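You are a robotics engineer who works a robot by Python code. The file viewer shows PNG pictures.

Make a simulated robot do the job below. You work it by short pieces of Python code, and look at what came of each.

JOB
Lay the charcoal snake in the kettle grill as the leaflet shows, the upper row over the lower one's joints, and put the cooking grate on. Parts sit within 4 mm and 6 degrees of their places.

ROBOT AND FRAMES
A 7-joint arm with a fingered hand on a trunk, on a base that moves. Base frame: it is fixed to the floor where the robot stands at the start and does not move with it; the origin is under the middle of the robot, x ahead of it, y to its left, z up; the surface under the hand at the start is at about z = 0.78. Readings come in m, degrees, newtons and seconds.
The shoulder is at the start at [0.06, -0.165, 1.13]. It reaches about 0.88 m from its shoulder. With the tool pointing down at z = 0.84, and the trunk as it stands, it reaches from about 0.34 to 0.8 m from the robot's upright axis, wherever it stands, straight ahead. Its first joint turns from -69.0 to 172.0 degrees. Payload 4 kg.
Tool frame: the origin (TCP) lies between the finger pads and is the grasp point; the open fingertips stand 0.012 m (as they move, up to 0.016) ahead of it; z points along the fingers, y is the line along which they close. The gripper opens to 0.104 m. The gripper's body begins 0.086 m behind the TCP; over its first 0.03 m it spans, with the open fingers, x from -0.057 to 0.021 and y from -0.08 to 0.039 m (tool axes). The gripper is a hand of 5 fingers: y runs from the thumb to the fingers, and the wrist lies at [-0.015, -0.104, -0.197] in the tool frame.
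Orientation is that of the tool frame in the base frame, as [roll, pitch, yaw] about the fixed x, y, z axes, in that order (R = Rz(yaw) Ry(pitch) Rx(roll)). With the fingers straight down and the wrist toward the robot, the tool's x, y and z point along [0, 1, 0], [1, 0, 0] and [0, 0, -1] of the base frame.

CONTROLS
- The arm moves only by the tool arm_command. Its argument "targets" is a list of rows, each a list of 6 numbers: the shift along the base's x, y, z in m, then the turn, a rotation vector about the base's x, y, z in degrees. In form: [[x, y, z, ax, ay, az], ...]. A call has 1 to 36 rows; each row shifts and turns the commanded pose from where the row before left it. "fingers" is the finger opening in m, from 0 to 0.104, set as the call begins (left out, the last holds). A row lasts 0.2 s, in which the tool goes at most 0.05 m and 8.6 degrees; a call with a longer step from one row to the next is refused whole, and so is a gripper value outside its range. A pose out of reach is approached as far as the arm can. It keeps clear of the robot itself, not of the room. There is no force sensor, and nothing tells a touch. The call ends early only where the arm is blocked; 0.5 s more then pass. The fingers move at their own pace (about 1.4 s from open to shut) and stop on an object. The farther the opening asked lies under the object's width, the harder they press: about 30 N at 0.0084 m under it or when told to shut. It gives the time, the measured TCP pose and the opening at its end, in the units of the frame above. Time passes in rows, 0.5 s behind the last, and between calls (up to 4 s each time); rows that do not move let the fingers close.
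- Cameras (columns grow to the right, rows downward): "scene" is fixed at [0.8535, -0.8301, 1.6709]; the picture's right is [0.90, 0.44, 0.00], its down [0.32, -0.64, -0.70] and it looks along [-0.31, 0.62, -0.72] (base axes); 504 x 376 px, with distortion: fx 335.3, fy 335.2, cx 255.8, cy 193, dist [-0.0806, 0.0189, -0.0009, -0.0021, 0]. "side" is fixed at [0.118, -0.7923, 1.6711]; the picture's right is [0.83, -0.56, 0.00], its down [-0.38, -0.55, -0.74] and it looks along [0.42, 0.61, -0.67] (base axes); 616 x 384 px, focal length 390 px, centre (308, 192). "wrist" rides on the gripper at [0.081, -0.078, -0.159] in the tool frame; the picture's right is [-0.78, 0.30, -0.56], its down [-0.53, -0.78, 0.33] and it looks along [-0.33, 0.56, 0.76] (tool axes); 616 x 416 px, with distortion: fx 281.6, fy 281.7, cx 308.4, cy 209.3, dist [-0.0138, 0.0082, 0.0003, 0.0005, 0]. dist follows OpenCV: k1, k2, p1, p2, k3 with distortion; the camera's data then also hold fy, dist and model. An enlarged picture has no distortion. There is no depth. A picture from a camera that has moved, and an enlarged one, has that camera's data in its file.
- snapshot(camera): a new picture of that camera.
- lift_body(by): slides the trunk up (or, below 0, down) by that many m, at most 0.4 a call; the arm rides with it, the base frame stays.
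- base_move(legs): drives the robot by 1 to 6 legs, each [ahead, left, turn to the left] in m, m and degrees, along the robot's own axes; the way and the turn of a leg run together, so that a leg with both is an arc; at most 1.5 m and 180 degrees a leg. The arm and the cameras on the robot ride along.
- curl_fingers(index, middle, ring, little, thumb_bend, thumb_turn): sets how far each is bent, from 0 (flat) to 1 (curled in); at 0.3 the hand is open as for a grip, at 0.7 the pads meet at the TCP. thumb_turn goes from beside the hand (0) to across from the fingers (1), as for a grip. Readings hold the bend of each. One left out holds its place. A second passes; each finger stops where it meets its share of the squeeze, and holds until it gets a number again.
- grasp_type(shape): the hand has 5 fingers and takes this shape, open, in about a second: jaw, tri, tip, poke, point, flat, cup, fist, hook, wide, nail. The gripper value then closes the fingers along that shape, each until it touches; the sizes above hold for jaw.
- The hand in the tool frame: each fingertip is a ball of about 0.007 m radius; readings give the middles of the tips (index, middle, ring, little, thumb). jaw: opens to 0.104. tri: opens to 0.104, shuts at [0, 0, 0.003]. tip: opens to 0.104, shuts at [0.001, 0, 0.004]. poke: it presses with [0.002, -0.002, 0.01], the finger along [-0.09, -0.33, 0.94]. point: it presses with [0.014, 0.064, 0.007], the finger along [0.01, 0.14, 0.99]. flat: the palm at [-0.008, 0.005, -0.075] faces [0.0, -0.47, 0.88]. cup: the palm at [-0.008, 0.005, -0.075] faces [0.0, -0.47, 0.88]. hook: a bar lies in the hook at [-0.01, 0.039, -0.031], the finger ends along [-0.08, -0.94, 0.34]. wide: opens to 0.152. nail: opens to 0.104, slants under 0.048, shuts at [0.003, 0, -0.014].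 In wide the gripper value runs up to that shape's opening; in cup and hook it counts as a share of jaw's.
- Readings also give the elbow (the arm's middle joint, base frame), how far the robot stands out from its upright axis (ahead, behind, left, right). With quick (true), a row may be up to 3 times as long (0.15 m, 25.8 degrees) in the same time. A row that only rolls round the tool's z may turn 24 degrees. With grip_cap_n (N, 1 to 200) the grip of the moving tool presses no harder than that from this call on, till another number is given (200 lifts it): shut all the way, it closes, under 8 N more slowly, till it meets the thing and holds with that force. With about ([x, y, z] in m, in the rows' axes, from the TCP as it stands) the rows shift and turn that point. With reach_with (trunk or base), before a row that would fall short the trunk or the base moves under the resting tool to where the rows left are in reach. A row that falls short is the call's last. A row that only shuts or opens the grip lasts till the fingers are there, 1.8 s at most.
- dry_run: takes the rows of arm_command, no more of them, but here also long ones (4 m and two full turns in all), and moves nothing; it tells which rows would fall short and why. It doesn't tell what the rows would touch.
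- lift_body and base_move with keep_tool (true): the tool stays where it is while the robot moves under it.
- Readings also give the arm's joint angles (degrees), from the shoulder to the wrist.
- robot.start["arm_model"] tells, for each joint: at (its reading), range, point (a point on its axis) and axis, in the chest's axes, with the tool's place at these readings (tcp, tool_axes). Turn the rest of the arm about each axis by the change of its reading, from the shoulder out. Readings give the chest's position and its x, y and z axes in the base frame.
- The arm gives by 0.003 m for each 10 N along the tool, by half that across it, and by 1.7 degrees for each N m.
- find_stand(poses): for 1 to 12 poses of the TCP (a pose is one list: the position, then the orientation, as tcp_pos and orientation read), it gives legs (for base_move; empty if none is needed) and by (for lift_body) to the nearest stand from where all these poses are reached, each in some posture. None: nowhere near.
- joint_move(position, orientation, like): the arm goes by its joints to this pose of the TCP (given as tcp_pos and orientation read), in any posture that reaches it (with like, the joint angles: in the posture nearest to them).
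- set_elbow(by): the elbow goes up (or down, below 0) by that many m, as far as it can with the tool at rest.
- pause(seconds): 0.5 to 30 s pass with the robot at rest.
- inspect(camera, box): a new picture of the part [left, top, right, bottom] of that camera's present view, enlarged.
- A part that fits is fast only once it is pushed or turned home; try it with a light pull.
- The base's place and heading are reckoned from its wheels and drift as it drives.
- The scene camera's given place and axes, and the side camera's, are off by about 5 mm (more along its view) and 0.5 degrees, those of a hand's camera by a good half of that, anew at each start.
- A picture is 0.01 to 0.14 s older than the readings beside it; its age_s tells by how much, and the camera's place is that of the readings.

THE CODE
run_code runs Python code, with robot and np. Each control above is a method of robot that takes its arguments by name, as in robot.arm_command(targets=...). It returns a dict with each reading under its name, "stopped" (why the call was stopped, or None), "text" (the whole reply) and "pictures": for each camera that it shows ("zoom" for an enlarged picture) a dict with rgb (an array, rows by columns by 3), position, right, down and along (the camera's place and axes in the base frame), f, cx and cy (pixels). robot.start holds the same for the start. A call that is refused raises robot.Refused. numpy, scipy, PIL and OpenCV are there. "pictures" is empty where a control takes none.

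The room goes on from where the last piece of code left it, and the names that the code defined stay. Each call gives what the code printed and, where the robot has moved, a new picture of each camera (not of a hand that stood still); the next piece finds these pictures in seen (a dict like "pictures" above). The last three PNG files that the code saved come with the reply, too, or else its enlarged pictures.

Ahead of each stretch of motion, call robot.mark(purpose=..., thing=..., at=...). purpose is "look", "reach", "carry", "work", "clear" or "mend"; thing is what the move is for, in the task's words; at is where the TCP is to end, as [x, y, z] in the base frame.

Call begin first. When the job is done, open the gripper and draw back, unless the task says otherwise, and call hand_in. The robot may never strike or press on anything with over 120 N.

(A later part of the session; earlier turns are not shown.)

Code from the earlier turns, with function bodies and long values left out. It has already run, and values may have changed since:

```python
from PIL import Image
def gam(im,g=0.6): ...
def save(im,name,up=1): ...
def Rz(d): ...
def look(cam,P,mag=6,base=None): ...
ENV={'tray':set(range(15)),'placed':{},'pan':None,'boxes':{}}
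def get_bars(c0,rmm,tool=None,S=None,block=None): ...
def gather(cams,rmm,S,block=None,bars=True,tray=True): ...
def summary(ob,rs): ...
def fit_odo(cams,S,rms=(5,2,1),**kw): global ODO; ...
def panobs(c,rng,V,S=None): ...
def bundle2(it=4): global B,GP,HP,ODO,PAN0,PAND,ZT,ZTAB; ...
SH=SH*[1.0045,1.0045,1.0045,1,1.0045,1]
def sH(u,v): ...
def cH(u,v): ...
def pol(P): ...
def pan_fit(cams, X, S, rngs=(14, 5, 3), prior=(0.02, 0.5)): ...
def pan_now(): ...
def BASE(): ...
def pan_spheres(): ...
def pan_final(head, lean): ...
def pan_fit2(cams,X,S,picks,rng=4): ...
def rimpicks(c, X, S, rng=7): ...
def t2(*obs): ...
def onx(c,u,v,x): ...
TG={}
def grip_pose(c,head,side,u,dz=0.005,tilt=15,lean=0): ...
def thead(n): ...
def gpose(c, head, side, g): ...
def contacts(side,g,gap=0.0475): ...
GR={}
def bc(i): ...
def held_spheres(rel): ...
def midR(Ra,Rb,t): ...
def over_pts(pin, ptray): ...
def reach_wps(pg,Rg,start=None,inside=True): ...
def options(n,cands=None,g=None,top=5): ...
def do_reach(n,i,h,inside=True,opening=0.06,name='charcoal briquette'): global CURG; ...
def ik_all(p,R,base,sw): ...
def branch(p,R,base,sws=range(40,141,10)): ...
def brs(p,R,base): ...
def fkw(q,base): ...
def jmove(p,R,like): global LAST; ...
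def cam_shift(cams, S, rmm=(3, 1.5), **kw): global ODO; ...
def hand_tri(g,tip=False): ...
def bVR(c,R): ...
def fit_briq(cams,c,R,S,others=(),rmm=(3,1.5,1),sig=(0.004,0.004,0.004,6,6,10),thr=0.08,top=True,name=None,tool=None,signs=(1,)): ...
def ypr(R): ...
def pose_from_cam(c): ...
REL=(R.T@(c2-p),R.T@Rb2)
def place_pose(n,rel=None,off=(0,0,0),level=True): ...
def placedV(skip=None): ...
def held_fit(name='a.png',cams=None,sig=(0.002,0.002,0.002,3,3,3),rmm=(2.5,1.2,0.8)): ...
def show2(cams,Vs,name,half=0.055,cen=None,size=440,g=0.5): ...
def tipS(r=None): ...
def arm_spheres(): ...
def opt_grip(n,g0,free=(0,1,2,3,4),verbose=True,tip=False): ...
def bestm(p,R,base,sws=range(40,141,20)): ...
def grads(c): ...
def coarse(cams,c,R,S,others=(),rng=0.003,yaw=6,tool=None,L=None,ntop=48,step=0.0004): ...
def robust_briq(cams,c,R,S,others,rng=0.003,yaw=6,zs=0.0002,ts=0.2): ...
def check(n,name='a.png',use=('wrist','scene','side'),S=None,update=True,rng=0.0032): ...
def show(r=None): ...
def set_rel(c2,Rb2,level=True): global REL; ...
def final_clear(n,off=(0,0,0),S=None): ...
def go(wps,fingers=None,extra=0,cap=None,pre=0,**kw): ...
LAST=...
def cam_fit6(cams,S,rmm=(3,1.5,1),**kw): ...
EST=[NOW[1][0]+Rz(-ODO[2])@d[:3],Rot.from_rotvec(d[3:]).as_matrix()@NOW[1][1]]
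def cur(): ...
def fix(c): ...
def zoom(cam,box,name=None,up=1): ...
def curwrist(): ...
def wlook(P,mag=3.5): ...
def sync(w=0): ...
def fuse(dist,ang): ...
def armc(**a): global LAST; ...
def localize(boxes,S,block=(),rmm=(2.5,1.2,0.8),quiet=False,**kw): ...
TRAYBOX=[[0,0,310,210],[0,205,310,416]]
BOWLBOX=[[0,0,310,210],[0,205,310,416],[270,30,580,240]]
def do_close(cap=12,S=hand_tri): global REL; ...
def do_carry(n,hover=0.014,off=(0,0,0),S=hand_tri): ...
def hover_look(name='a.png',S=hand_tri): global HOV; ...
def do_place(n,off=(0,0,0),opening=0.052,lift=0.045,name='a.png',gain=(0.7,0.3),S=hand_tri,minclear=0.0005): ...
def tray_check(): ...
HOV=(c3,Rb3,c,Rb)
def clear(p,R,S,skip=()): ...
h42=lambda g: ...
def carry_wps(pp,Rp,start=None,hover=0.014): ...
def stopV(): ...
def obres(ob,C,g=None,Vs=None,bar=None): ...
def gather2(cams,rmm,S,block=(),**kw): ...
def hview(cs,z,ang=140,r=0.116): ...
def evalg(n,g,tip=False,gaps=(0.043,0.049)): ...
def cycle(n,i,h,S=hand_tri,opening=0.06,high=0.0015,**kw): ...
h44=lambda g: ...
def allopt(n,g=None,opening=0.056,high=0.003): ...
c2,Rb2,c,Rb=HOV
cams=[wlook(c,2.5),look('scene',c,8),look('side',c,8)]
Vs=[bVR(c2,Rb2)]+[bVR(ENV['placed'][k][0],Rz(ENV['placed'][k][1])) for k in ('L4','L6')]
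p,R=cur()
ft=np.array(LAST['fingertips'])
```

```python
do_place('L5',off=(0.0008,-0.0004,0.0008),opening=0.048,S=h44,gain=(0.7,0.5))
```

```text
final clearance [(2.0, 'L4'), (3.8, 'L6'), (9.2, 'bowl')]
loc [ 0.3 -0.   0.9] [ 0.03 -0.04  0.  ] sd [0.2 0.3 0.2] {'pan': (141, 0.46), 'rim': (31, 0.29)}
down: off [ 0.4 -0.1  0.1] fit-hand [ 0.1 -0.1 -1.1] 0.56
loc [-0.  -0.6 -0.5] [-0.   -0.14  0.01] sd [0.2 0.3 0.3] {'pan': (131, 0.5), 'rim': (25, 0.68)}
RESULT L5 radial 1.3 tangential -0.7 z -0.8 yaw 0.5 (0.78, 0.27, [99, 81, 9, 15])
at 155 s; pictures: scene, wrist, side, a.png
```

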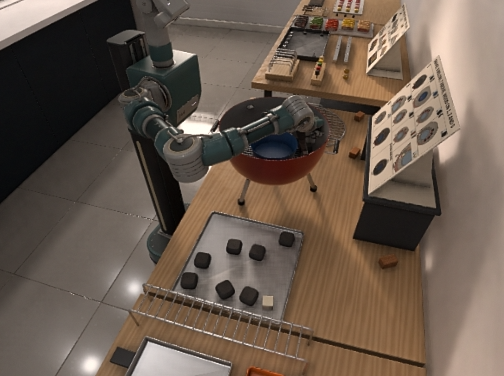

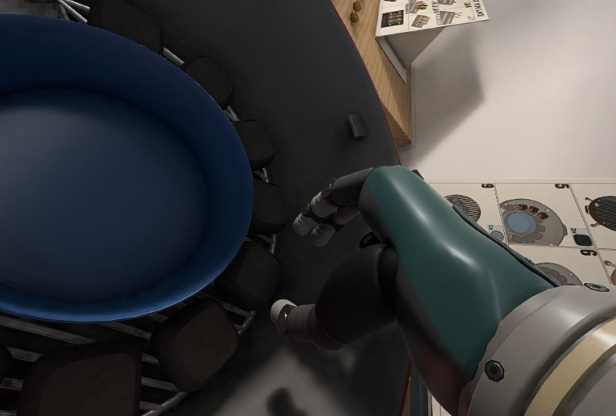

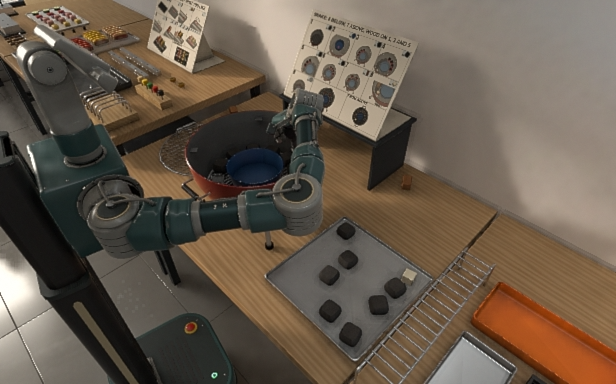

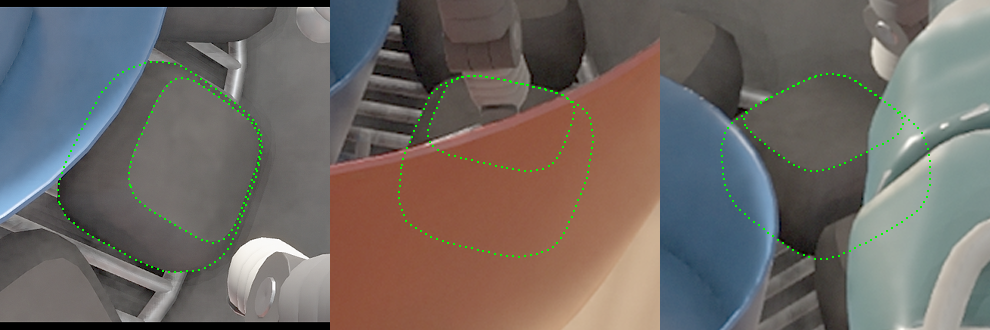

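```python
ims=[]
for n in ('L1','L2','L3','L4','L6','L7'):
    try:
        check(n,'t.png',S=h44(0.05),update=False); ims.append(np.array(Image.open('t.png')))
    except Exception as e: print(n,e)
save(np.vstack(ims[:3]),'a.png'); save(np.vstack(ims[3:]),'b.png')
```

```text
RESULT L1 radial -0.7 tangential 0.5 z -0.4 yaw -1.5 (0.75, 0.54, [59, 32, 81, 38])
RESULT L2 radial 1.9 tangential 0.1 z -0.5 yaw -2.6 (0.73, 0.46, [70, 32, 56, 17])
RESULT L3 radial 1.7 tangential 0.4 z -0.3 yaw 0.1 (0.8, 0.36, [72, 38, 5, 49, 18])
RESULT L4 radial 0.1 tangential 1.3 z -1.0 yaw 0.6 (0.75, 0.4, [74, 52, 43, 19, 36, 15])
RESULT L6 radial 0.3 tangential -1.0 z -0.6 yaw 0.7 (0.81, 0.31, [138, 116])
RESULT L7 radial -0.2 tangential -1.5 z -0.6 yaw 0.0 (0.75, 0.24, [98, 80])
at 155 s; pictures: t.png, a.png, b.png
```

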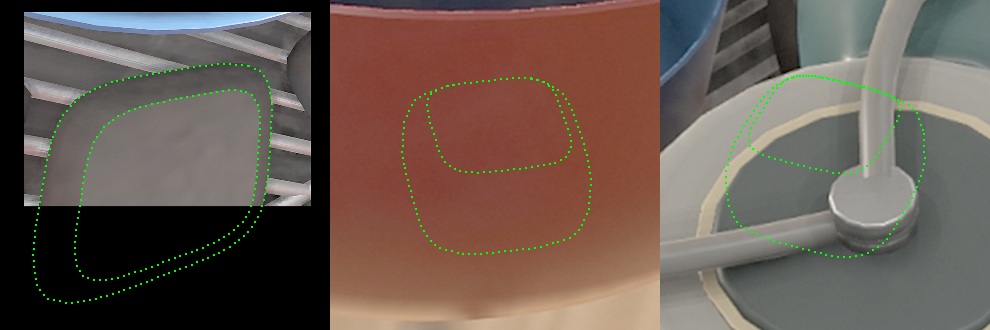

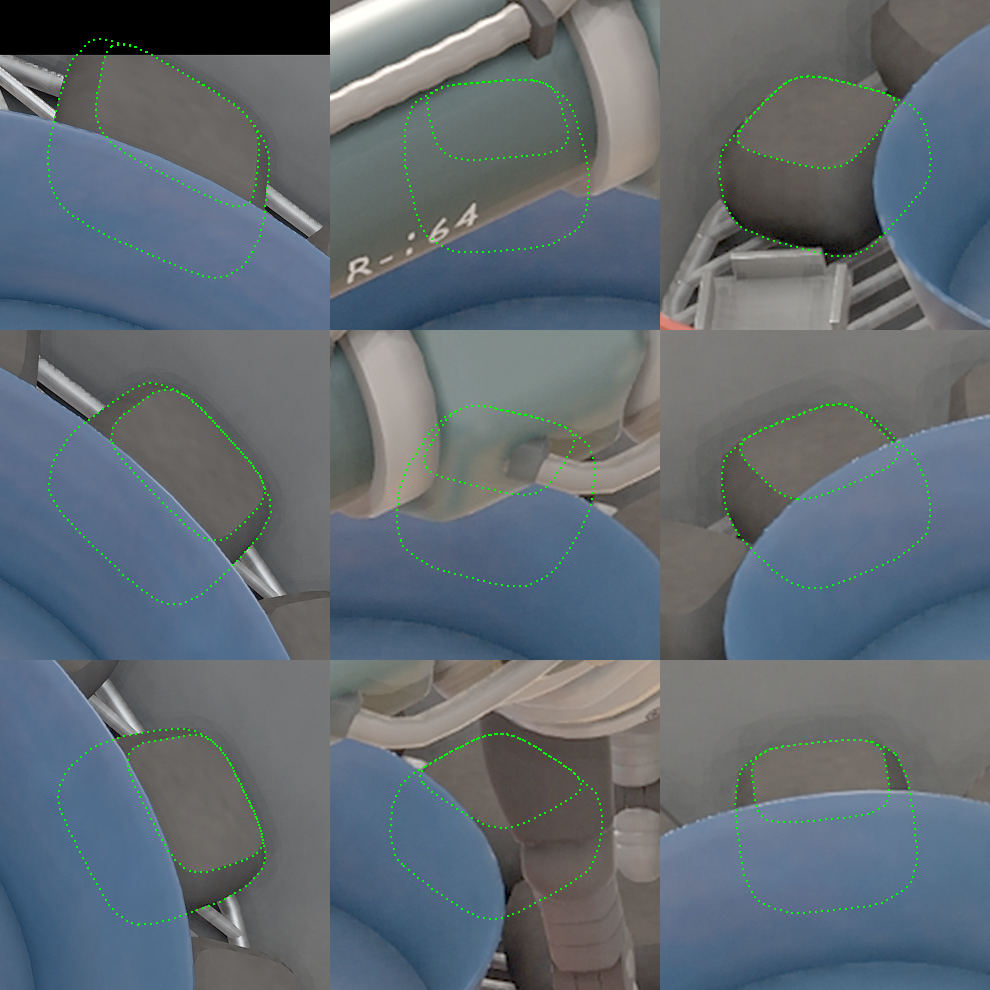

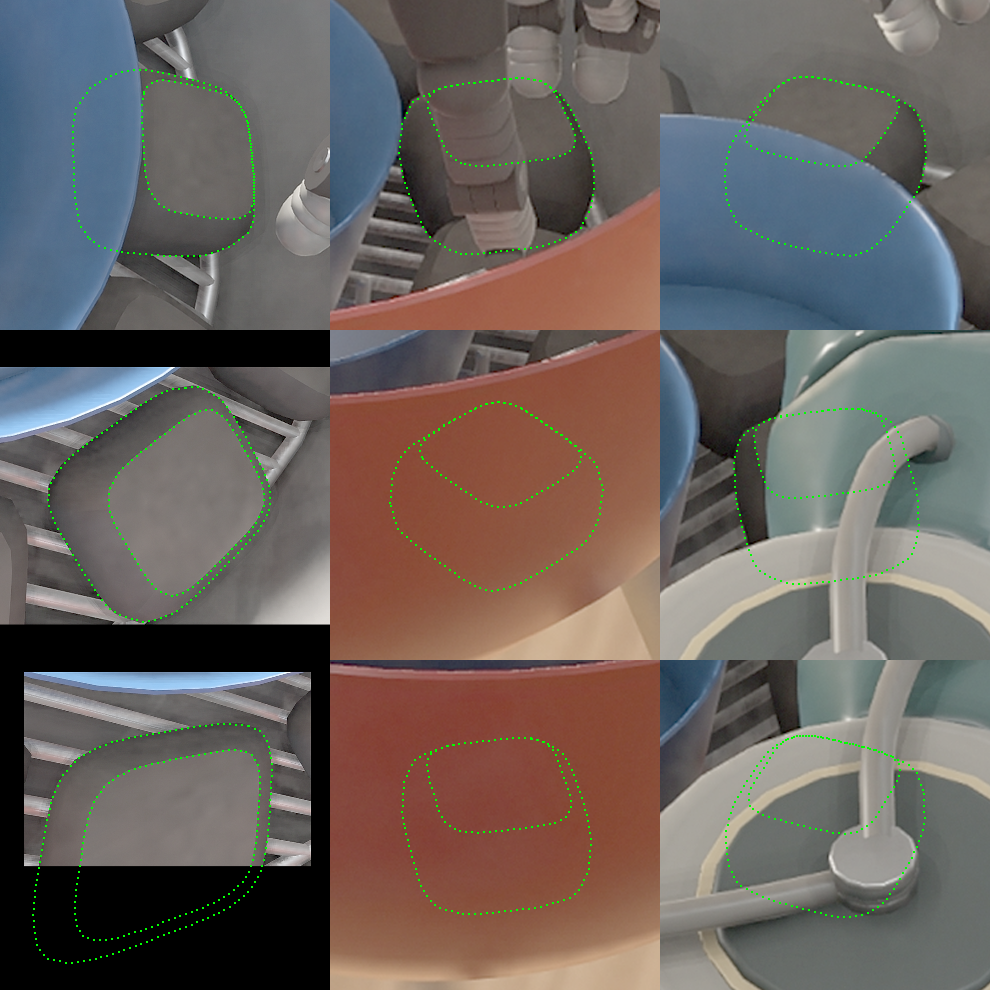

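```python
for n in ('L1','L2','L3','L4'): check(n,None,S=h44(0.05))
for n in TG:
    if n[0]=='U': TG[n]['c'][2]=0.9596
keep=dict(ENV['placed'])
def put(n): ENV['placed'][n]=(TG[n]['c'].copy(),thead(n))
kw=dict(gaps=(0.041,0.047))
for g in ([0,0.0045,0,0,0,0],[0,0.0045,3,0,0,0],[0,0.0045,6,-3,0,0]): evalg('U1',g,**kw)
put('U1')
for g in ([0.004,0.007,3,-15,0,0.0012],[0.004,0.007,6,-12,0,0.001],[0.003,0.007,3,-8,0,0.0005]): evalg('U2',g,**kw)
put('U2')
for g in ([0.004,0.007,3,-15,0,0.0012],[0.004,0.007,6,-12,0,0.001],[0.003,0.007,3,-8,0,0.0005],[0.003,0.007,10,-12,0,0.001]): evalg('U3',g,**kw)
put('U3')
for n in ('U4','U5','U6','U7'):
    for g in ([0.006,0.008,8,10,0,-0.001],[0.006,0.008,12,12,0,-0.001],[0.005,0.007,20,12,0,-0.001],[0.005,0.007,4,12,0,-0.001]): evalg(n,g,**kw)
    put(n)
ENV['placed']=dict(keep)
```

```text
RESULT L1 radial -0.4 tangential 0.5 z -0.2 yaw -1.4 (0.75, 0.57, [46, 31, 90, 41])
RESULT L2 radial 1.9 tangential 0.1 z -0.5 yaw -2.7 (0.72, 0.48, [69, 32, 57, 17])
RESULT L3 radial 1.8 tangential 0.4 z -0.4 yaw 0.0 (0.8, 0.35, [74, 38, 5, 49, 18])
RESULT L4 radial 0.1 tangential 1.3 z -1.0 yaw 0.6 (0.75, 0.37, [72, 51, 43, 19, 35, 15])
U1 [0, 0.0045, 0, 0, 0, 0]  [[0.0, 4.0], [7.0, 4.0], [-10.0, 4.0]]  | L1 11.7 L2 11.9 pan 20.1 L3 31.7 | L1 11.7 L2 11.9 pan 20.9 L3 31.0
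U1 [0, 0.0045, 3, 0, 0, 0]  [[0.0, 5.0], [7.0, 4.0], [-10.0, 5.0]]  | L2 11.5 L1 11.7 pan 20.1 bowl 31.7 | L2 11.5 L1 11.7 pan 20.8 bowl 31.6
U1 [0, 0.0045, 6, -3, 0, 0]  [[0.0, 6.0], [7.0, 2.0], [-10.0, 4.0]]  | L2 9.6 L1 13.2 pan 20.1 bowl 28.7 | L2 9.5 L1 13.3 pan 20.9 bowl 28.6
U2 [0.004, 0.007, 3, -15, 0, 0.0012]  [[4.0, 14.0], [11.0, -1.0], [-6.0, -0.0]]  | L3 6.8 tab 7.9 U1 8.0 L2 21.5 | U1 5.9 L3 6.0 tab 7.8 L2 22.3
U2 [0.004, 0.007, 6, -12, 0, 0.001]  [[4.0, 13.0], [11.0, -0.0], [-6.0, 2.0]]  | U1 7.2 tab 7.2 L3 7.8 L2 20.2 | U1 4.9 tab 7.0 L3 7.2 L2 20.8
U2 [0.003, 0.007, 3, -8, 0, 0.0005]  [[3.0, 11.0], [10.0, 2.0], [-7.0, 3.0]]  | U1 5.0 L3 10.1 tab 11.4 L2 18.2 | U1 3.2 L3 9.6 tab 11.1 L2 18.7
U3 [0.004, 0.007, 3, -15, 0, 0.0012]  [[4.0, 14.0], [11.0, -1.0], [-6.0, -0.0]]  | L4 7.4 U2 8.0 tab 20.8 L3 21.4 | U2 5.9 L4 6.6 tab 20.9 L3 22.2
U3 [0.004, 0.007, 6, -12, 0, 0.001]  [[4.0, 13.0], [11.0, -0.0], [-6.0, 2.0]]  | U2 7.2 L4 8.4 tab 17.9 L3 20.1 | U2 4.9 L4 7.7 tab 17.9 L3 20.7
U3 [0.003, 0.007, 3, -8, 0, 0.0005]  [[3.0, 11.0], [10.0, 2.0], [-7.0, 3.0]]  | U2 5.0 L4 10.6 L3 18.2 tab 22.0 | U2 3.2 L4 10.2 L3 18.6 tab 22.0
U3 [0.003, 0.007, 10, -12, 0, 0.001]  [[3.0, 13.0], [10.0, -1.0], [-7.0, 2.0]]  | U2 6.8 L4 7.8 tab 15.2 bowl 18.7 | U2 4.4 L4 7.2 tab 15.2 bowl 18.7
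U4 [0.006, 0.008, 8, 10, 0, -0.001]  [[-6.0, 3.0], [1.0, 12.0], [-16.0, 14.0]]  | U3 4.3 bowl 9.5 L5 11.1 hndl 16.3 | U3 2.3 bowl 9.5 L5 10.5 hndl 16.3
U4 [0.006, 0.008, 12, 12, 0, -0.001]  [[-6.0, 2.0], [1.0, 12.0], [-16.0, 15.0]]  | U3 4.6 L5 10.2 bowl 13.5 L4 20.0 | U3 2.5 L5 9.5 bowl 13.5 hndl 20.3
U4 [0.005, 0.007, 20, 12, 0, -0.001]  [[-5.0, 1.0], [1.0, 10.0], [-15.0, 16.0]]  | U3 2.7 L5 9.2 L4 18.0 bowl 22.7 | U3 1.2 L5 8.6 L4 18.6 bowl 22.7
U4 [0.005, 0.007, 4, 12, 0, -0.001]  [[-5.0, 1.0], [2.0, 12.0], [-15.0, 13.0]]  | U3 4.4 bowl 6.6 L5 9.1 hndl 12.5 | U3 2.1 bowl 6.6 L5 8.4 hndl 12.5
U5 [0.006, 0.008, 8, 10, 0, -0.001]  [[-6.0, 3.0], [1.0, 12.0], [-16.0, 14.0]]  | U4 4.3 bowl 9.5 L6 10.7 L5 19.4 | U4 2.3 bowl 9.5 L6 10.2 L5 20.0
U5 [0.006, 0.008, 12, 12, 0, -0.001]  [[-6.0, 2.0], [1.0, 12.0], [-16.0, 15.0]]  | U4 4.6 L6 9.8 bowl 13.5 L5 19.9 | U4 2.5 L6 9.2 bowl 13.5 L5 20.5
U5 [0.005, 0.007, 20, 12, 0, -0.001]  [[-5.0, 1.0], [1.0, 10.0], [-15.0, 16.0]]  | U4 2.7 L6 8.9 L5 17.8 bowl 22.7 | U4 1.2 L6 8.3 L5 18.5 bowl 22.7
U5 [0.005, 0.007, 4, 12, 0, -0.001]  [[-5.0, 1.0], [2.0, 12.0], [-15.0, 13.0]]  | U4 4.4 bowl 6.6 L6 8.7 L5 19.9 | U4 2.1 bowl 6.6 L6 8.1 hndl 20.1
U6 [0.006, 0.008, 8, 10, 0, -0.001]  [[-6.0, 3.0], [1.0, 12.0], [-16.0, 14.0]]  | tab -6.4 U5 4.3 bowl 9.5 L7 11.3 | tab -6.4 U5 2.3 bowl 9.5 L7 10.8
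U6 [0.006, 0.008, 12, 12, 0, -0.001]  [[-6.0, 2.0], [1.0, 12.0], [-16.0, 15.0]]  | tab -2.2 U5 4.6 L7 10.4 bowl 13.5 | tab -2.2 U5 2.5 L7 9.8 bowl 13.5
U6 [0.005, 0.007, 20, 12, 0, -0.001]  [[-5.0, 1.0], [1.0, 10.0], [-15.0, 16.0]]  | U5 2.7 tab 6.2 L7 9.5 L6 17.5 | U5 1.2 tab 6.2 L7 8.9 L6 18.1
U6 [0.005, 0.007, 4, 12, 0, -0.001]  [[-5.0, 1.0], [2.0, 12.0], [-15.0, 13.0]]  | tab -6.1 U5 4.4 bowl 6.6 L7 9.3 | tab -6.1 U5 2.1 bowl 6.6 L7 8.7
U7 [0.006, 0.008, 8, 10, 0, -0.001]  [[-6.0, 3.0], [1.0, 12.0], [-16.0, 14.0]]  | U6 4.3 bowl 9.5 L8 10.7 L7 19.7 | U6 2.3 bowl 9.5 L8 10.2 L7 20.2
U7 [0.006, 0.008, 12, 12, 0, -0.001]  [[-6.0, 2.0], [1.0, 12.0], [-16.0, 15.0]]  | U6 4.6 L8 9.8 bowl 13.5 L7 20.1 | U6 2.5 L8 9.2 bowl 13.5 L7 20.7
U7 [0.005, 0.007, 20, 12, 0, -0.001]  [[-5.0, 1.0], [1.0, 10.0], [-15.0, 16.0]]  | U6 2.7 L8 8.9 L7 18.1 bowl 22.7 | U6 1.2 L8 8.3 L7 18.7 bowl 22.7
U7 [0.005, 0.007, 4, 12, 0, -0.001]  [[-5.0, 1.0], [2.0, 12.0], [-15.0, 13.0]]  | U6 4.4 bowl 6.6 L8 8.7 L7 20.2 | U6 2.1 bowl 6.6 L8 8.1 L7 20.8
at 155 s; pictures: 563_zoom.png, 564_zoom.png, 565_zoom.png
```

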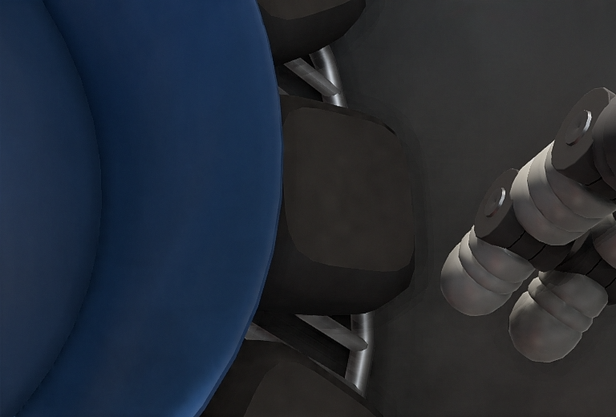

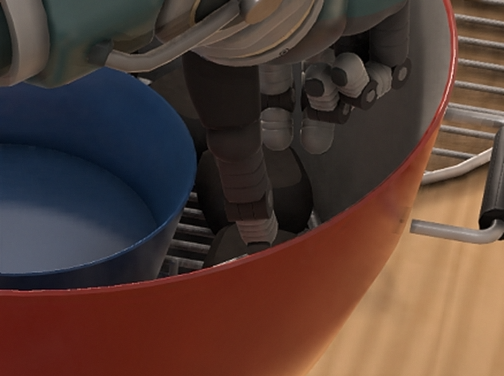

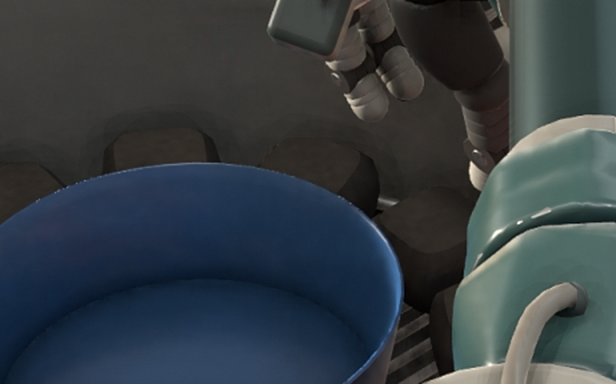

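```python
GR['U1']=np.array([0,0.0045,3,0,0,0]); GR['U2']=np.array([0.003,0.007,3,-13,0,0.001]); GR['U3']=np.array([0.003,0.007,3,-13,0,0.001])
_loc=localize
def localize(boxes,S,block=(),**kw):
    p0,R0_=EST[0].copy(),EST[1].copy(); cams=_loc(boxes,S,block,**kw)
    if boxes is TRAYBOX and np.linalg.norm(EST[0]-p0)>0.0016:
        EST[0],EST[1]=p0,R0_; print('tray localisation dropped')
    return cams
for n in ('U1','U2','U3'): print(n); allopt(n,high=0.001)
```

```text
U1
3 9 turn -12 [('bowl', -20), ('rim1', 5), ('floor', 12)] m 45
3 99 turn 78 [('rim0', 7), ('floor', 12), ('rim1', 25)] m 35
5 17 turn -4 [('b6', 0), ('floor', 12), ('b8', 46)] m 25
5 107 turn 86 [('floor', 12), ('b6', 36), ('b8', 54)] m 37
6 6 turn -14 [('b5', 8), ('floor', 12), ('bowl', 43)] m 36
6 96 turn 76 [('floor', 12), ('b3', 37), ('b5', 46)] m 34
8 15 turn -6 [('rim3', 6), ('floor', 12), ('b12', 36)] m 25
8 105 turn 84 [('b12', 6), ('floor', 12), ('rim3', 25)] m 34
12 22 turn 2 [('rack', 1), ('rim3', 4), ('floor', 12)] m 41
12 112 turn 92 [('rack', -7), ('b8', 0), ('rim2', 7)] m 21
13 -31 turn -51 [('rack', -8), ('b14', 8), ('rim2', 12)] m 42
13 59 turn 39 [('rack', 6), ('b14', 12), ('floor', 12)] m 44
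14 -1 turn -21 [('rack', -1), ('b13', 1), ('floor', 12)] m 59
14 89 turn 69 [('rack', -6), ('rim2', 8), ('floor', 12)] m 18
U2
3 9 turn 18 [('bowl', -19), ('rim1', 1), ('floor', 6)] m 44
3 99 turn 108 [('rim0', 3), ('floor', 6), ('rim1', 27)] m 46
5 17 turn 26 [('b6', -6), ('floor', 6), ('b8', 51)] m 31
5 107 turn 116 [('floor', 6), ('b6', 39), ('b8', 55)] m 44
6 6 turn 16 [('floor', 6), ('b5', 14), ('bowl', 38)] m 44
6 96 turn 106 [('floor', 6), ('b3', 37), ('b5', 43)] m 46
8 15 turn 24 [('floor', 6), ('rim3', 16), ('b5', 33)] m 29
8 105 turn 114 [('floor', 6), ('b12', 12), ('rim3', 21)] m 41
12 22 turn 32 [('rack', 4), ('floor', 6), ('rim3', 15)] m 39
12 112 turn 122 [('b8', -6), ('rack', -1), ('floor', 6)] m 31
13 -31 turn -21 [('rack', -12), ('b14', 2), ('floor', 6)] m 46
13 59 turn 69 [('floor', 6), ('b14', 12), ('rack', 13)] m 50
14 -1 turn 9 [('rack', -2), ('floor', 6), ('b13', 7)] m 50
14 89 turn 99 [('rack', 1), ('floor', 6), ('rim2', 18)] m 35
U3
3 9 turn 48 [('bowl', -19), ('rim1', 1), ('floor', 6)] m 44
3 99 turn 138 [('rim0', 3), ('floor', 6), ('rim1', 27)] m 46
5 17 turn 56 [('b6', -6), ('floor', 6), ('b8', 51)] m 31
5 107 turn 146 [('floor', 6), ('b6', 39), ('b8', 55)] m 44
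6 6 turn 46 [('floor', 6), ('b5', 14), ('bowl', 38)] m 44
6 96 turn 136 [('floor', 6), ('b3', 37), ('b5', 43)] m 46
8 15 turn 54 [('floor', 6), ('rim3', 16), ('b5', 33)] m 29
8 105 turn 144 [('floor', 6), ('b12', 12), ('rim3', 21)] m 41
12 22 turn 62 [('rack', 4), ('floor', 6), ('rim3', 15)] m 39
12 112 turn 152 [('b8', -6), ('rack', -1), ('floor', 6)] m 31
13 -31 turn 9 [('rack', -12), ('b14', 2), ('floor', 6)] m 46
13 59 turn 99 [('floor', 6), ('b14', 12), ('rack', 13)] m 50
14 -1 turn 39 [('rack', -2), ('floor', 6), ('b13', 7)] m 50
14 89 turn 129 [('rack', 1), ('floor', 6), ('rim2', 18)] m 35
at 155 s; pictures: none, as the robot has not moved
```

```python
GR['U1']=np.array([0,0.005,4,-4,0,0.0002]); evalg('U1',GR['U1'])
cycle('U1',8,15,S=h44,opening=0.058,high=0.001)
```

```text
U1 [ 0.      0.005   4.     -4.      0.      0.0002]  [[0.0, 7.0], [7.0, 2.0], [-10.0, 3.0]]  | L2 9.8 L1 14.2 pan 20.4 bowl 29.8 | L2 9.6 L1 14.4 pan 21.2 L3 29.1
reach 21 [('b8', 4.6, np.float64(20.0)), ('rim3', 7.6, np.float64(20.0)), ('bowl', 15.9, np.float64(0.0)), ('hndl', 29.3, np.float64(0.0)), ('L6', 33.4, np.float64(0.0))] every row is in reach
t 159.7 q [87.8, 98.4, -108.3, 117.3, 71.4, -39.7, 9.8] elb [0.0757, -0.5046, 1.1125]
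loc [ 0.5 -0.5 -0.4] [ 0.01 -0.01 -0.08] sd [0.3 0.2 0.5] {'b': (92, 0.33)}
seen [-0.  -0.1  0.2] (0.81, 0.26, [91, 72]) hand err [-0.4 -0.9 -0.8]
gap 0.0413 moved [-0.8 -0.5 -0.3] ypr [-1.1  0.1  0.4] (0.73, 0.29, [78, 66]) tips [[-28.0, 0.0, 7.0], [29.0, 10.0, 1.0], [30.0, -9.0, 3.0]]
rel [ 0.1 -1.3  8.4]
carry 24 [('rim3', 11.7), ('L2', 24.1), ('pan', 24.1)] held [('pan', 10.2), ('L1', 13.9), ('L2', 14.1)] every row is in reach
t 166.3 q [105.3, 9.4, -92.0, 115.5, 70.7, -84.7, 85.6] elb [0.4362, -0.2005, 1.2143]
loc [ 1.3 -0.3  1.1] [0.02 0.04 0.01] sd [0.7 0.2 0.6] {'rim': (105, 0.37)}
held: shift [ 0.3 -0.2  0.4] dypr [0.9 0.7 0.6] (0.62, 0.45, [36, 66, 33, 33]) gap 0.0414
at 166 s; pictures: scene, wrist, side, b.png, a.png
```

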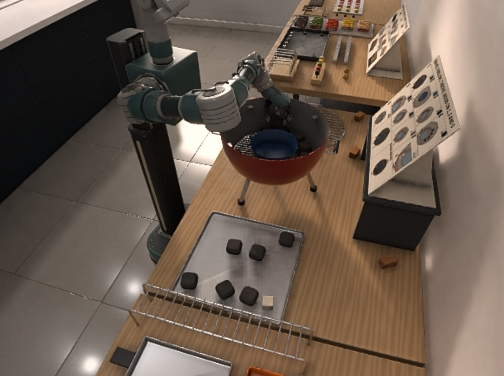

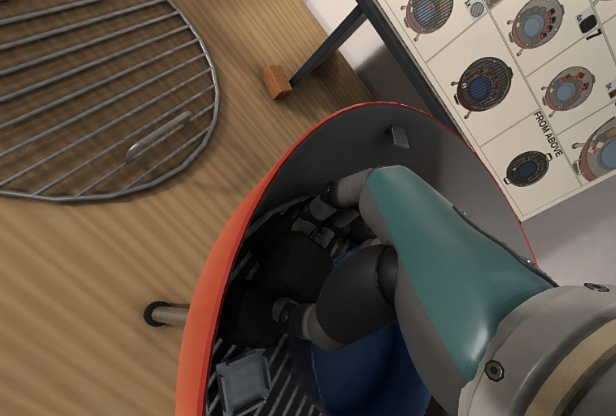

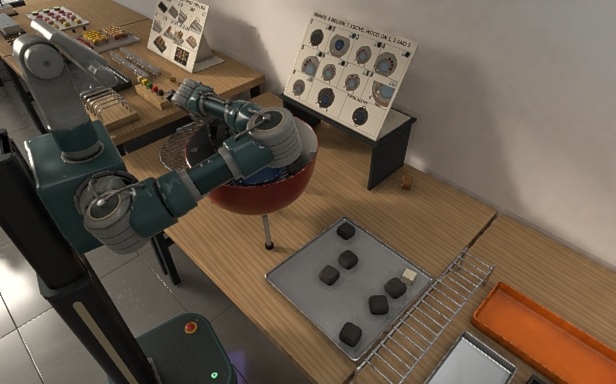

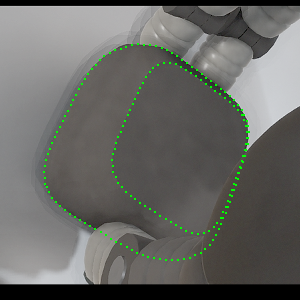

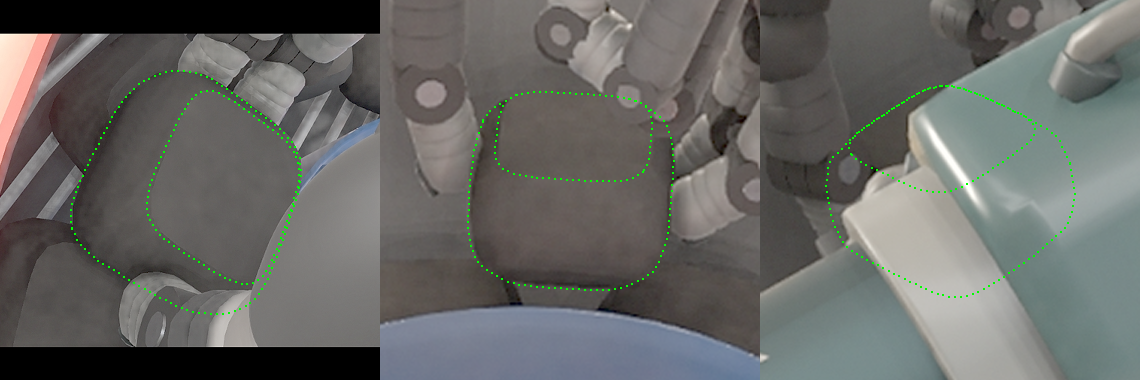

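```python
KEEP=globals().get('KEEP',{})
KEEP['U1_grate']=[zoom('wrist',[0,0,231,156]),zoom('wrist',[0,80,231,236]),zoom('wrist',[100,90,220,171]),zoom('wrist',[225,45,328,115]),zoom('wrist',[190,335,310,416])]
p,R=cur(); c=ENV['placed']['L1'][0]; cm=wlook(c,4)
c2,Rb2,info=robust_briq([cm],c,Rz(ENV['placed']['L1'][1]),h44(0.046),[bVR(p+R@REL[0],R@REL[1])],0.003,1.5); print((c2-c)*1000,info)
V=bVR(c2,Rb2); show2([cm],[V,V[-48:]],'a.png',0.045,c,400)
save(np.vstack([np.hstack([gam(k['rgb'],0.7) for k in KEEP['U1_grate'][j:j+2]]) for j in (0,2)]),'b.png')
print(BOWLBOX,TRAYBOX)
```

```text
[ 0.4143 -0.2318  0.0165] (0.78, 0.32, [56, 63])
[[0, 0, 310, 210], [0, 205, 310, 416], [270, 30, 580, 240]] [[0, 0, 310, 210], [0, 205, 310, 416]]
at 166 s; pictures: a.png, b.png
```

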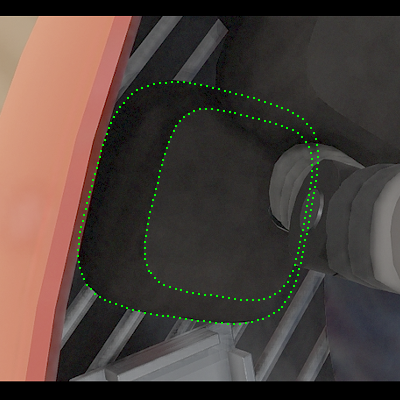

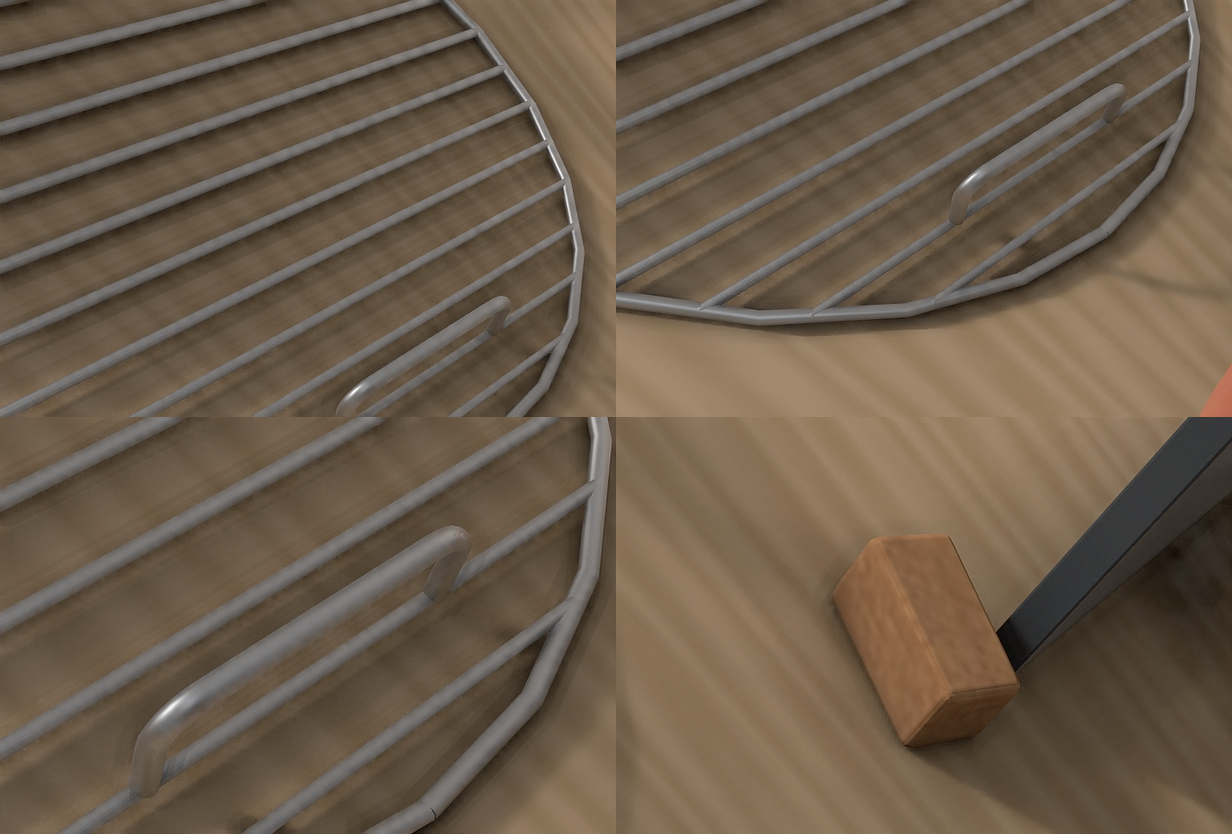

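```python
do_place('U1',off=(0,0,0.0002),opening=0.052,S=h44,gain=(0.7,0.5))
```

```text
final clearance [(10.3, 'L2'), (14.8, 'L1'), (21.6, 'pan')]
loc [-0.2 -1.  -0.2] [-0.02  0.03 -0.01] sd [0.6 0.2 0.5] {'rim': (107, 0.39)}
down: off [-0.4 -1.2  0.2] fit-hand [-0.1 -0.2  0.5] 0.6
loc [-1.6  0.1  0.5] [ 0.02 -0.   -0.01] sd [0.5 0.2 0.6] {'rim': (110, 0.37)}
RESULT U1 radial -1.0 tangential 1.4 z -0.1 yaw -0.1 (0.65, 0.47, [43, 96, 58, 39])
at 170 s; pictures: scene, wrist, side, a.png
```

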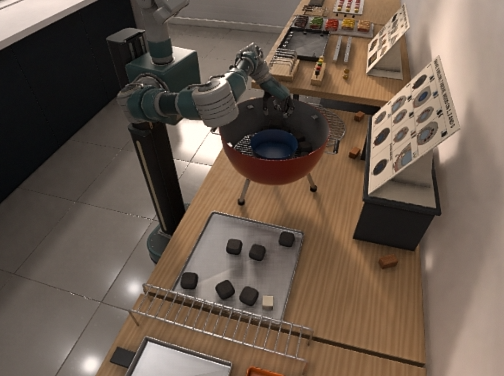

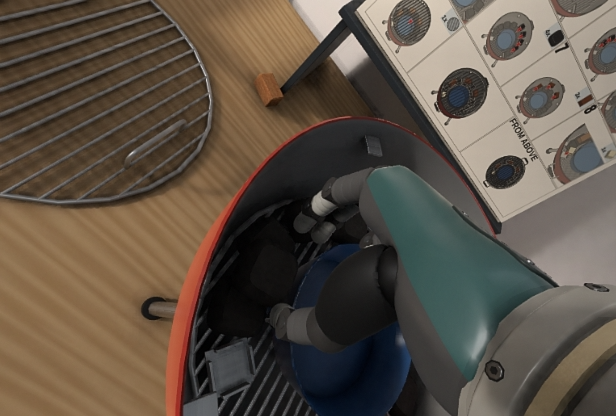

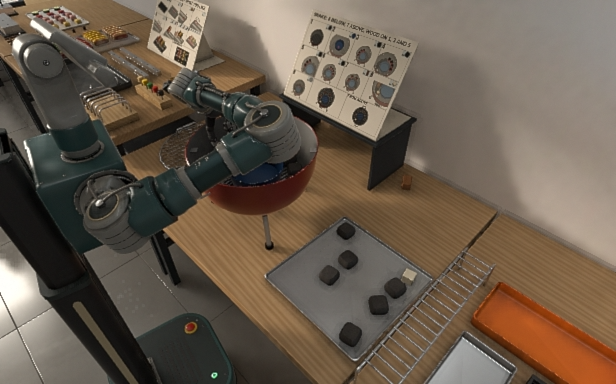

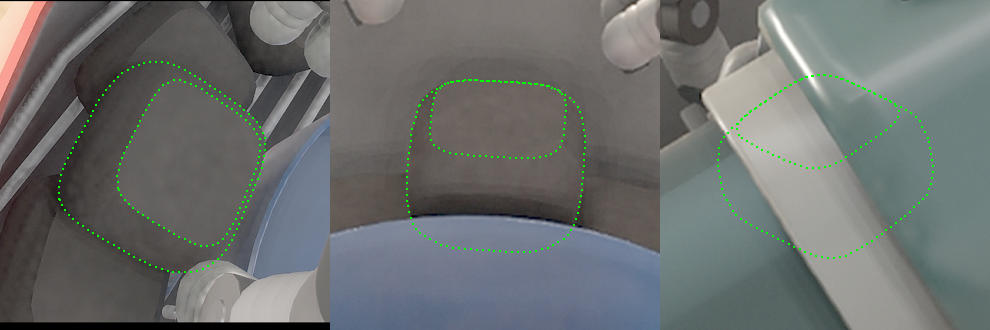

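```python
KEEP['U1b']=[zoom('wrist',[0,0,231,156]),zoom('wrist',[0,80,231,236]),zoom('wrist',[100,100,220,181]),zoom('wrist',[220,52,323,122]),zoom('wrist',[175,330,295,411]),zoom('wrist',[240,0,471,156])]
evalg('U2',GR['U2'])
cycle('U2',6,6,S=h42,opening=0.056,high=0.002)
```

```text
U2 [  0.003   0.007   3.    -13.      0.      0.001]  [[3.0, 13.0], [10.0, -0.0], [-7.0, 1.0]]  | L3 7.5 U1 7.5 tab 9.3 L2 20.8 | U1 5.3 L3 6.8 tab 9.2 L2 21.5
reach 20 [('b6', 4.0, np.float64(19.0)), ('b5', 13.9, np.float64(19.0)), ('U1', 29.2, np.float64(0.0)), ('bowl', 31.7, np.float64(8.5)), ('tab', 38.1, np.float64(0.0))] every row is in reach
t 174.5 q [82.1, 64.2, -97.3, 98.8, 67.8, -57.1, 34.5] elb [0.272, -0.4637, 1.1027]
loc [ 1.6  0.4 -0.2] [-0.01  0.01 -0.01] sd [0.2 0.1 0.3] {'b': (116, 0.28)}
tray localisation dropped
seen [-1.6 -0.5  0.2] (0.76, 0.24, [85, 72]) hand err [ 0.8 -0.1  1.2]
gap 0.041 moved [-1.9 -0.4  0.3] ypr [-0.3 -1.   0.4] (0.63, 0.25, [69, 62]) tips [[-26.0, 3.0, 14.0], [29.0, 11.0, -1.0], [30.0, -6.0, 0.0]]
rel [-2.8 -2.  10.3]
carry 23 [('tab', 7.8), ('U1', 16.7), ('b5', 18.3)] held [('pan', 10.0), ('U1', 11.5), ('L3', 14.0)] every row is in reach
t 180.8 q [105.2, 2.7, -93.7, 93.4, 81.6, -92.8, 97.9] elb [0.4386, -0.1617, 1.2167]
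loc [0.3 0.2 0.6] [-0.04  0.01  0.01] sd [0.5 0.3 0.5] {'rim': (101, 0.23)}
held: shift [ 0.4  0.  -0.2] dypr [ 1.4 -1.1  1.1] (0.5, 0.37, [23, 58, 22, 21]) gap 0.0399
at 181 s; pictures: scene, wrist, side, b.png, a.png
```

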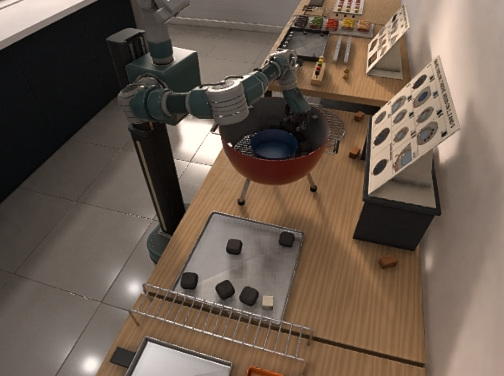

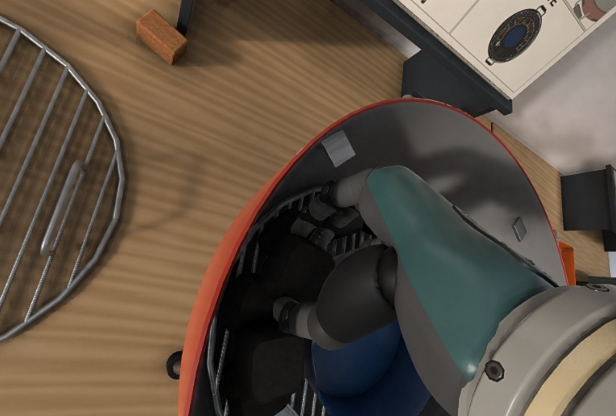

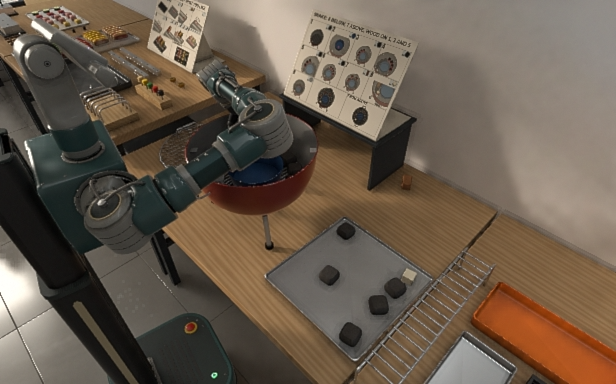

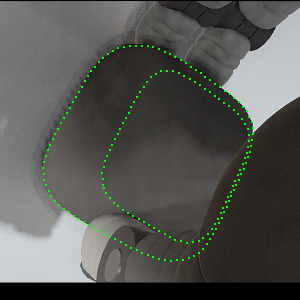

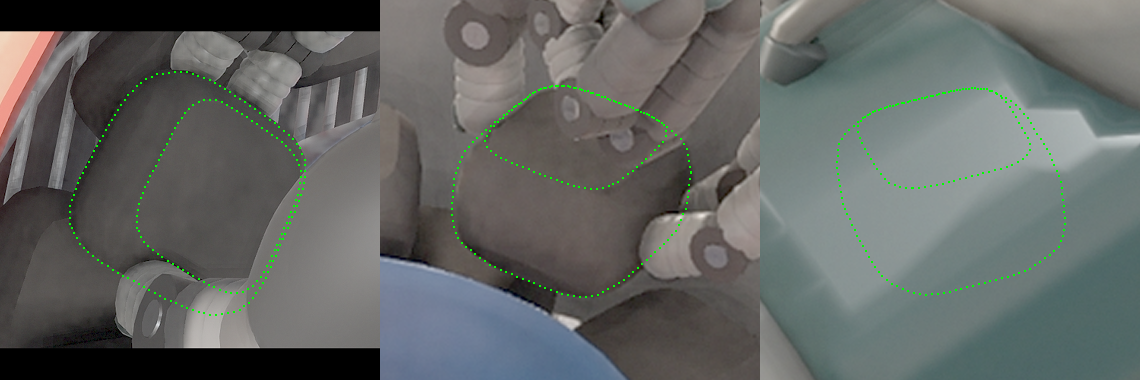

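```python
KEEP['U2']=[zoom('wrist',[0,0,231,156]),zoom('wrist',[0,130,231,286]),zoom('wrist',[0,150,170,265]),zoom('wrist',[105,0,225,81]),zoom('wrist',[0,220,231,376])]
do_place('U2',off=(0.0003,0,0.0002),opening=0.049,S=h42,gain=(0.7,0.5))
```

```text
final clearance [(7.2, 'L3'), (8.4, 'tab'), (10.1, 'U1')]
loc [ 0.5 -0.6 -0.2] [-0.02  0.13  0.01] sd [0.5 0.3 0.6] {'rim': (99, 0.28)}
down: off [0.3 0.  0.2] fit-hand [-0.1  0.8  0.7] 0.6
loc [-1.5 -0.4  0.2] [ 0.01 -0.01 -0.01] sd [0.4 0.2 0.5] {'rim': (105, 0.11)}
RESULT U2 radial 1.0 tangential 0.2 z -0.1 yaw -1.0 (0.64, 0.5, [53, 101, 43, 34])
at 184 s; pictures: scene, wrist, side, a.png
```

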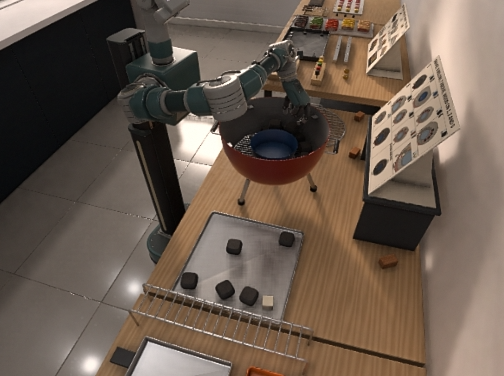

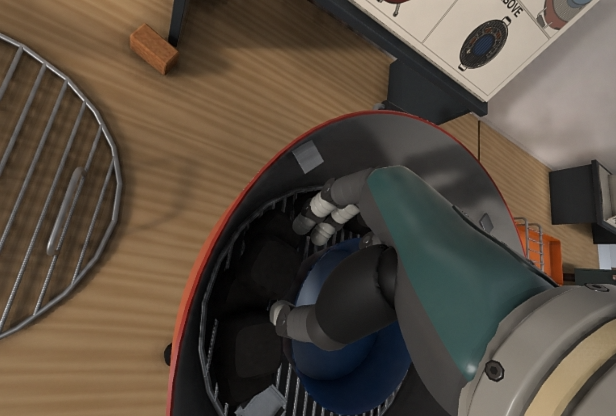

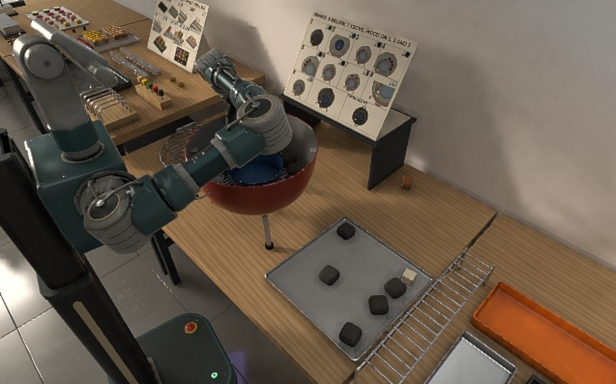

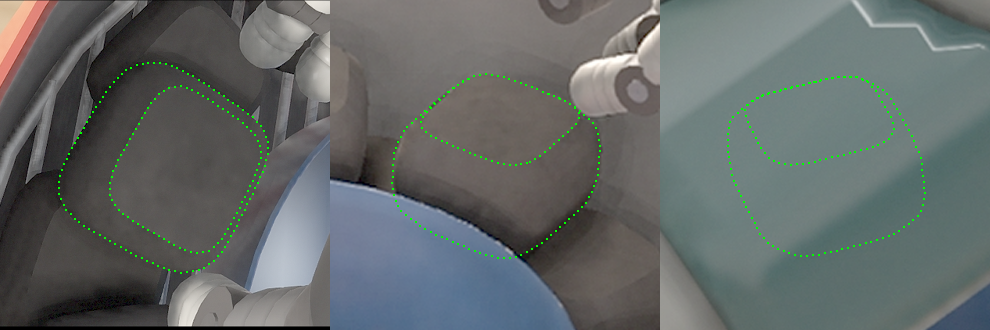

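```python
KEEP['U2b']=[zoom('wrist',[0,10,231,166]),zoom('wrist',[0,130,231,286]),zoom('wrist',[0,155,170,270]),zoom('wrist',[95,10,215,91]),zoom('wrist',[0,220,231,376])]
print([ (j['range']) for j in robot.start['arm_model']['joints']] if isinstance(robot.start['arm_model'],dict) and 'joints' in robot.start['arm_model'] else robot.start['arm_model'])
t=TG['U3']
for g in ([0.003,0.007,3,-13,0,0.001],[0.003,0.007,8,-13,0,0.001],[0.003,0.007,12,-13,0,0.001],[0.004,0.008,3,-8,0,0.0005],[0.004,0.008,10,-8,0,0.0005]):
    evalg('U3',g,gaps=(0.041,0.047)); p,R=gpose(t['c'],thead('U3'),1,g); print('   ',brs(p,R,BASE()), '|', brs(p+[0,0,0.07],R,BASE()))
allopt('U3',[0.003,0.007,12,-13,0,0.001],high=0.001)
```

```text
{'at': [100.96, 35.43, -65.05, 108.22, -107.71, 104.66, -114.16], 'range': [[-66.0, 170.0], [-23.0, 147.0], [-147.0, 147.0], [2.0, 144.0], [-164.0, 164.0], [-115.0, 115.0], [-172.0, 172.0]], 'point': [[0.057, -0.0926, 0.0003], [0.057, -0.1626, 0.0004], [0.1385, -0.2217, 0.0166], [0.3375, -0.3448, 0.0645], [0.3721, -0.2607, 0.1156], [0.4075, -0.0683, 0.2111], [0.4407, -0.0685, 0.1672]], 'axis': [[0.0, -1.0, 0.0021], [0.1928, -0.0021, -0.9812], [0.7995, -0.5794, 0.1584], [-0.4148, -0.3419, 0.8432], [0.1628, 0.8839, 0.4385], [-0.7266, 0.408, -0.5528], [0.6046, -0.0025, -0.7965]], 'slides': [False, False, False, False, False, False, False], 'tcp': [0.5126, -0.0539, 0.0141], 'tool_axes': [[0.0004, 1.0, -0.0028], [1.0, -0.0004, 0.0035], [0.0035, -0.0028, -1.0]]}
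U3 [0.003, 0.007, 3, -13, 0, 0.001]  [[3.0, 13.0], [10.0, -0.0], [-7.0, 1.0]]  | U2 7.2 L4 8.3 L3 20.5 tab 21.7 | U2 4.9 L4 7.6 L3 21.2 tab 21.7
     +1: m 21 sw 90-140 q567  -83   88  -64 | -1: m 21 sw 90-140 q567   96  -88  115 | |  +1: m 20 sw100-140 q567  -79   94  -69 | -1: m 20 sw100-140 q567  100  -94  110 |
U3 [0.003, 0.007, 8, -13, 0, 0.001]  [[3.0, 13.0], [10.0, -1.0], [-7.0, 1.0]]  | U2 7.2 L4 7.6 tab 17.1 L3 20.6 | U2 4.9 L4 7.0 tab 17.1 bowl 21.0
     +1: m 18 sw 90-140 q567  -81   92  -69 | -1: m 18 sw 90-140 q567   98  -92  110 | |  +1: m 17 sw100-140 q567  -70   92  -75 | -1: m 17 sw100-140 q567  109  -92  104 |
U3 [0.003, 0.007, 12, -13, 0, 0.001]  [[3.0, 13.0], [10.0, -1.0], [-7.0, 2.0]]  | L4 7.1 U2 7.2 tab 13.4 bowl 15.6 | U2 5.0 L4 6.4 tab 13.4 bowl 15.6
     +1: m 16 sw100-140 q567  -80   95  -73 | -1: m 16 sw100-140 q567   99  -95  106 | |  +1: m 14 sw100-140 q567  -70   96  -79 | -1: m 14 sw100-140 q567  109  -96  100 |
U3 [0.004, 0.008, 3, -8, 0, 0.0005]  [[4.0, 12.0], [11.0, 3.0], [-6.0, 4.0]]  | U2 6.1 L4 11.7 L3 19.2 tab 21.2 | U2 4.1 L4 11.2 L3 19.6 tab 21.3
     +1: m 19 sw 90-140 q567  -87   91  -61 | -1: m 19 sw 90-140 q567   92  -91  118 | |  +1: m 18 sw100-140 q567  -75   90  -67 | -1: m 18 sw100-140 q567  104  -90  112 |
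U3 [0.004, 0.008, 10, -8, 0, 0.0005]  [[4.0, 12.0], [11.0, 2.0], [-6.0, 5.0]]  | U2 6.3 L4 10.7 tab 14.9 L3 19.2 | U2 4.1 L4 10.3 tab 14.9 bowl 19.3
     +1: m 16 sw100-140 q567  -85   96  -68 | -1: m 16 sw100-140 q567   94  -96  111 | |  +1: m 14 sw110-140 q567  -74   96  -74 | -1: m 14 sw110-140 q567  105  -96  105 |
3 9 turn 48 [('bowl', -10), ('rim1', 0), ('floor', 5)] m 44
3 99 turn 138 [('rim0', 2), ('floor', 5), ('rim1', 27)] m 46
5 17 turn 56 [('floor', 5), ('bowl', 43), ('tab', 72)] m 27
5 107 turn 146 [('floor', 5), ('rim0', 59), ('b13', 82)] m 44
12 22 turn 62 [('floor', 5), ('rack', 14), ('rim3', 15)] m 36
12 112 turn 152 [('rack', -2), ('floor', 5), ('rim3', 7)] m 38
13 -31 turn 9 [('rack', -7), ('b14', 0), ('floor', 5)] m 46
13 59 turn 99 [('floor', 5), ('b14', 14), ('rack', 15)] m 53
14 -1 turn 39 [('floor', 5), ('rack', 7), ('b13', 7)] m 48
14 89 turn 129 [('rack', 2), ('floor', 5), ('rim2', 18)] m 43
at 184 s; pictures: 657_zoom.png, 658_zoom.png, 659_zoom.png
```

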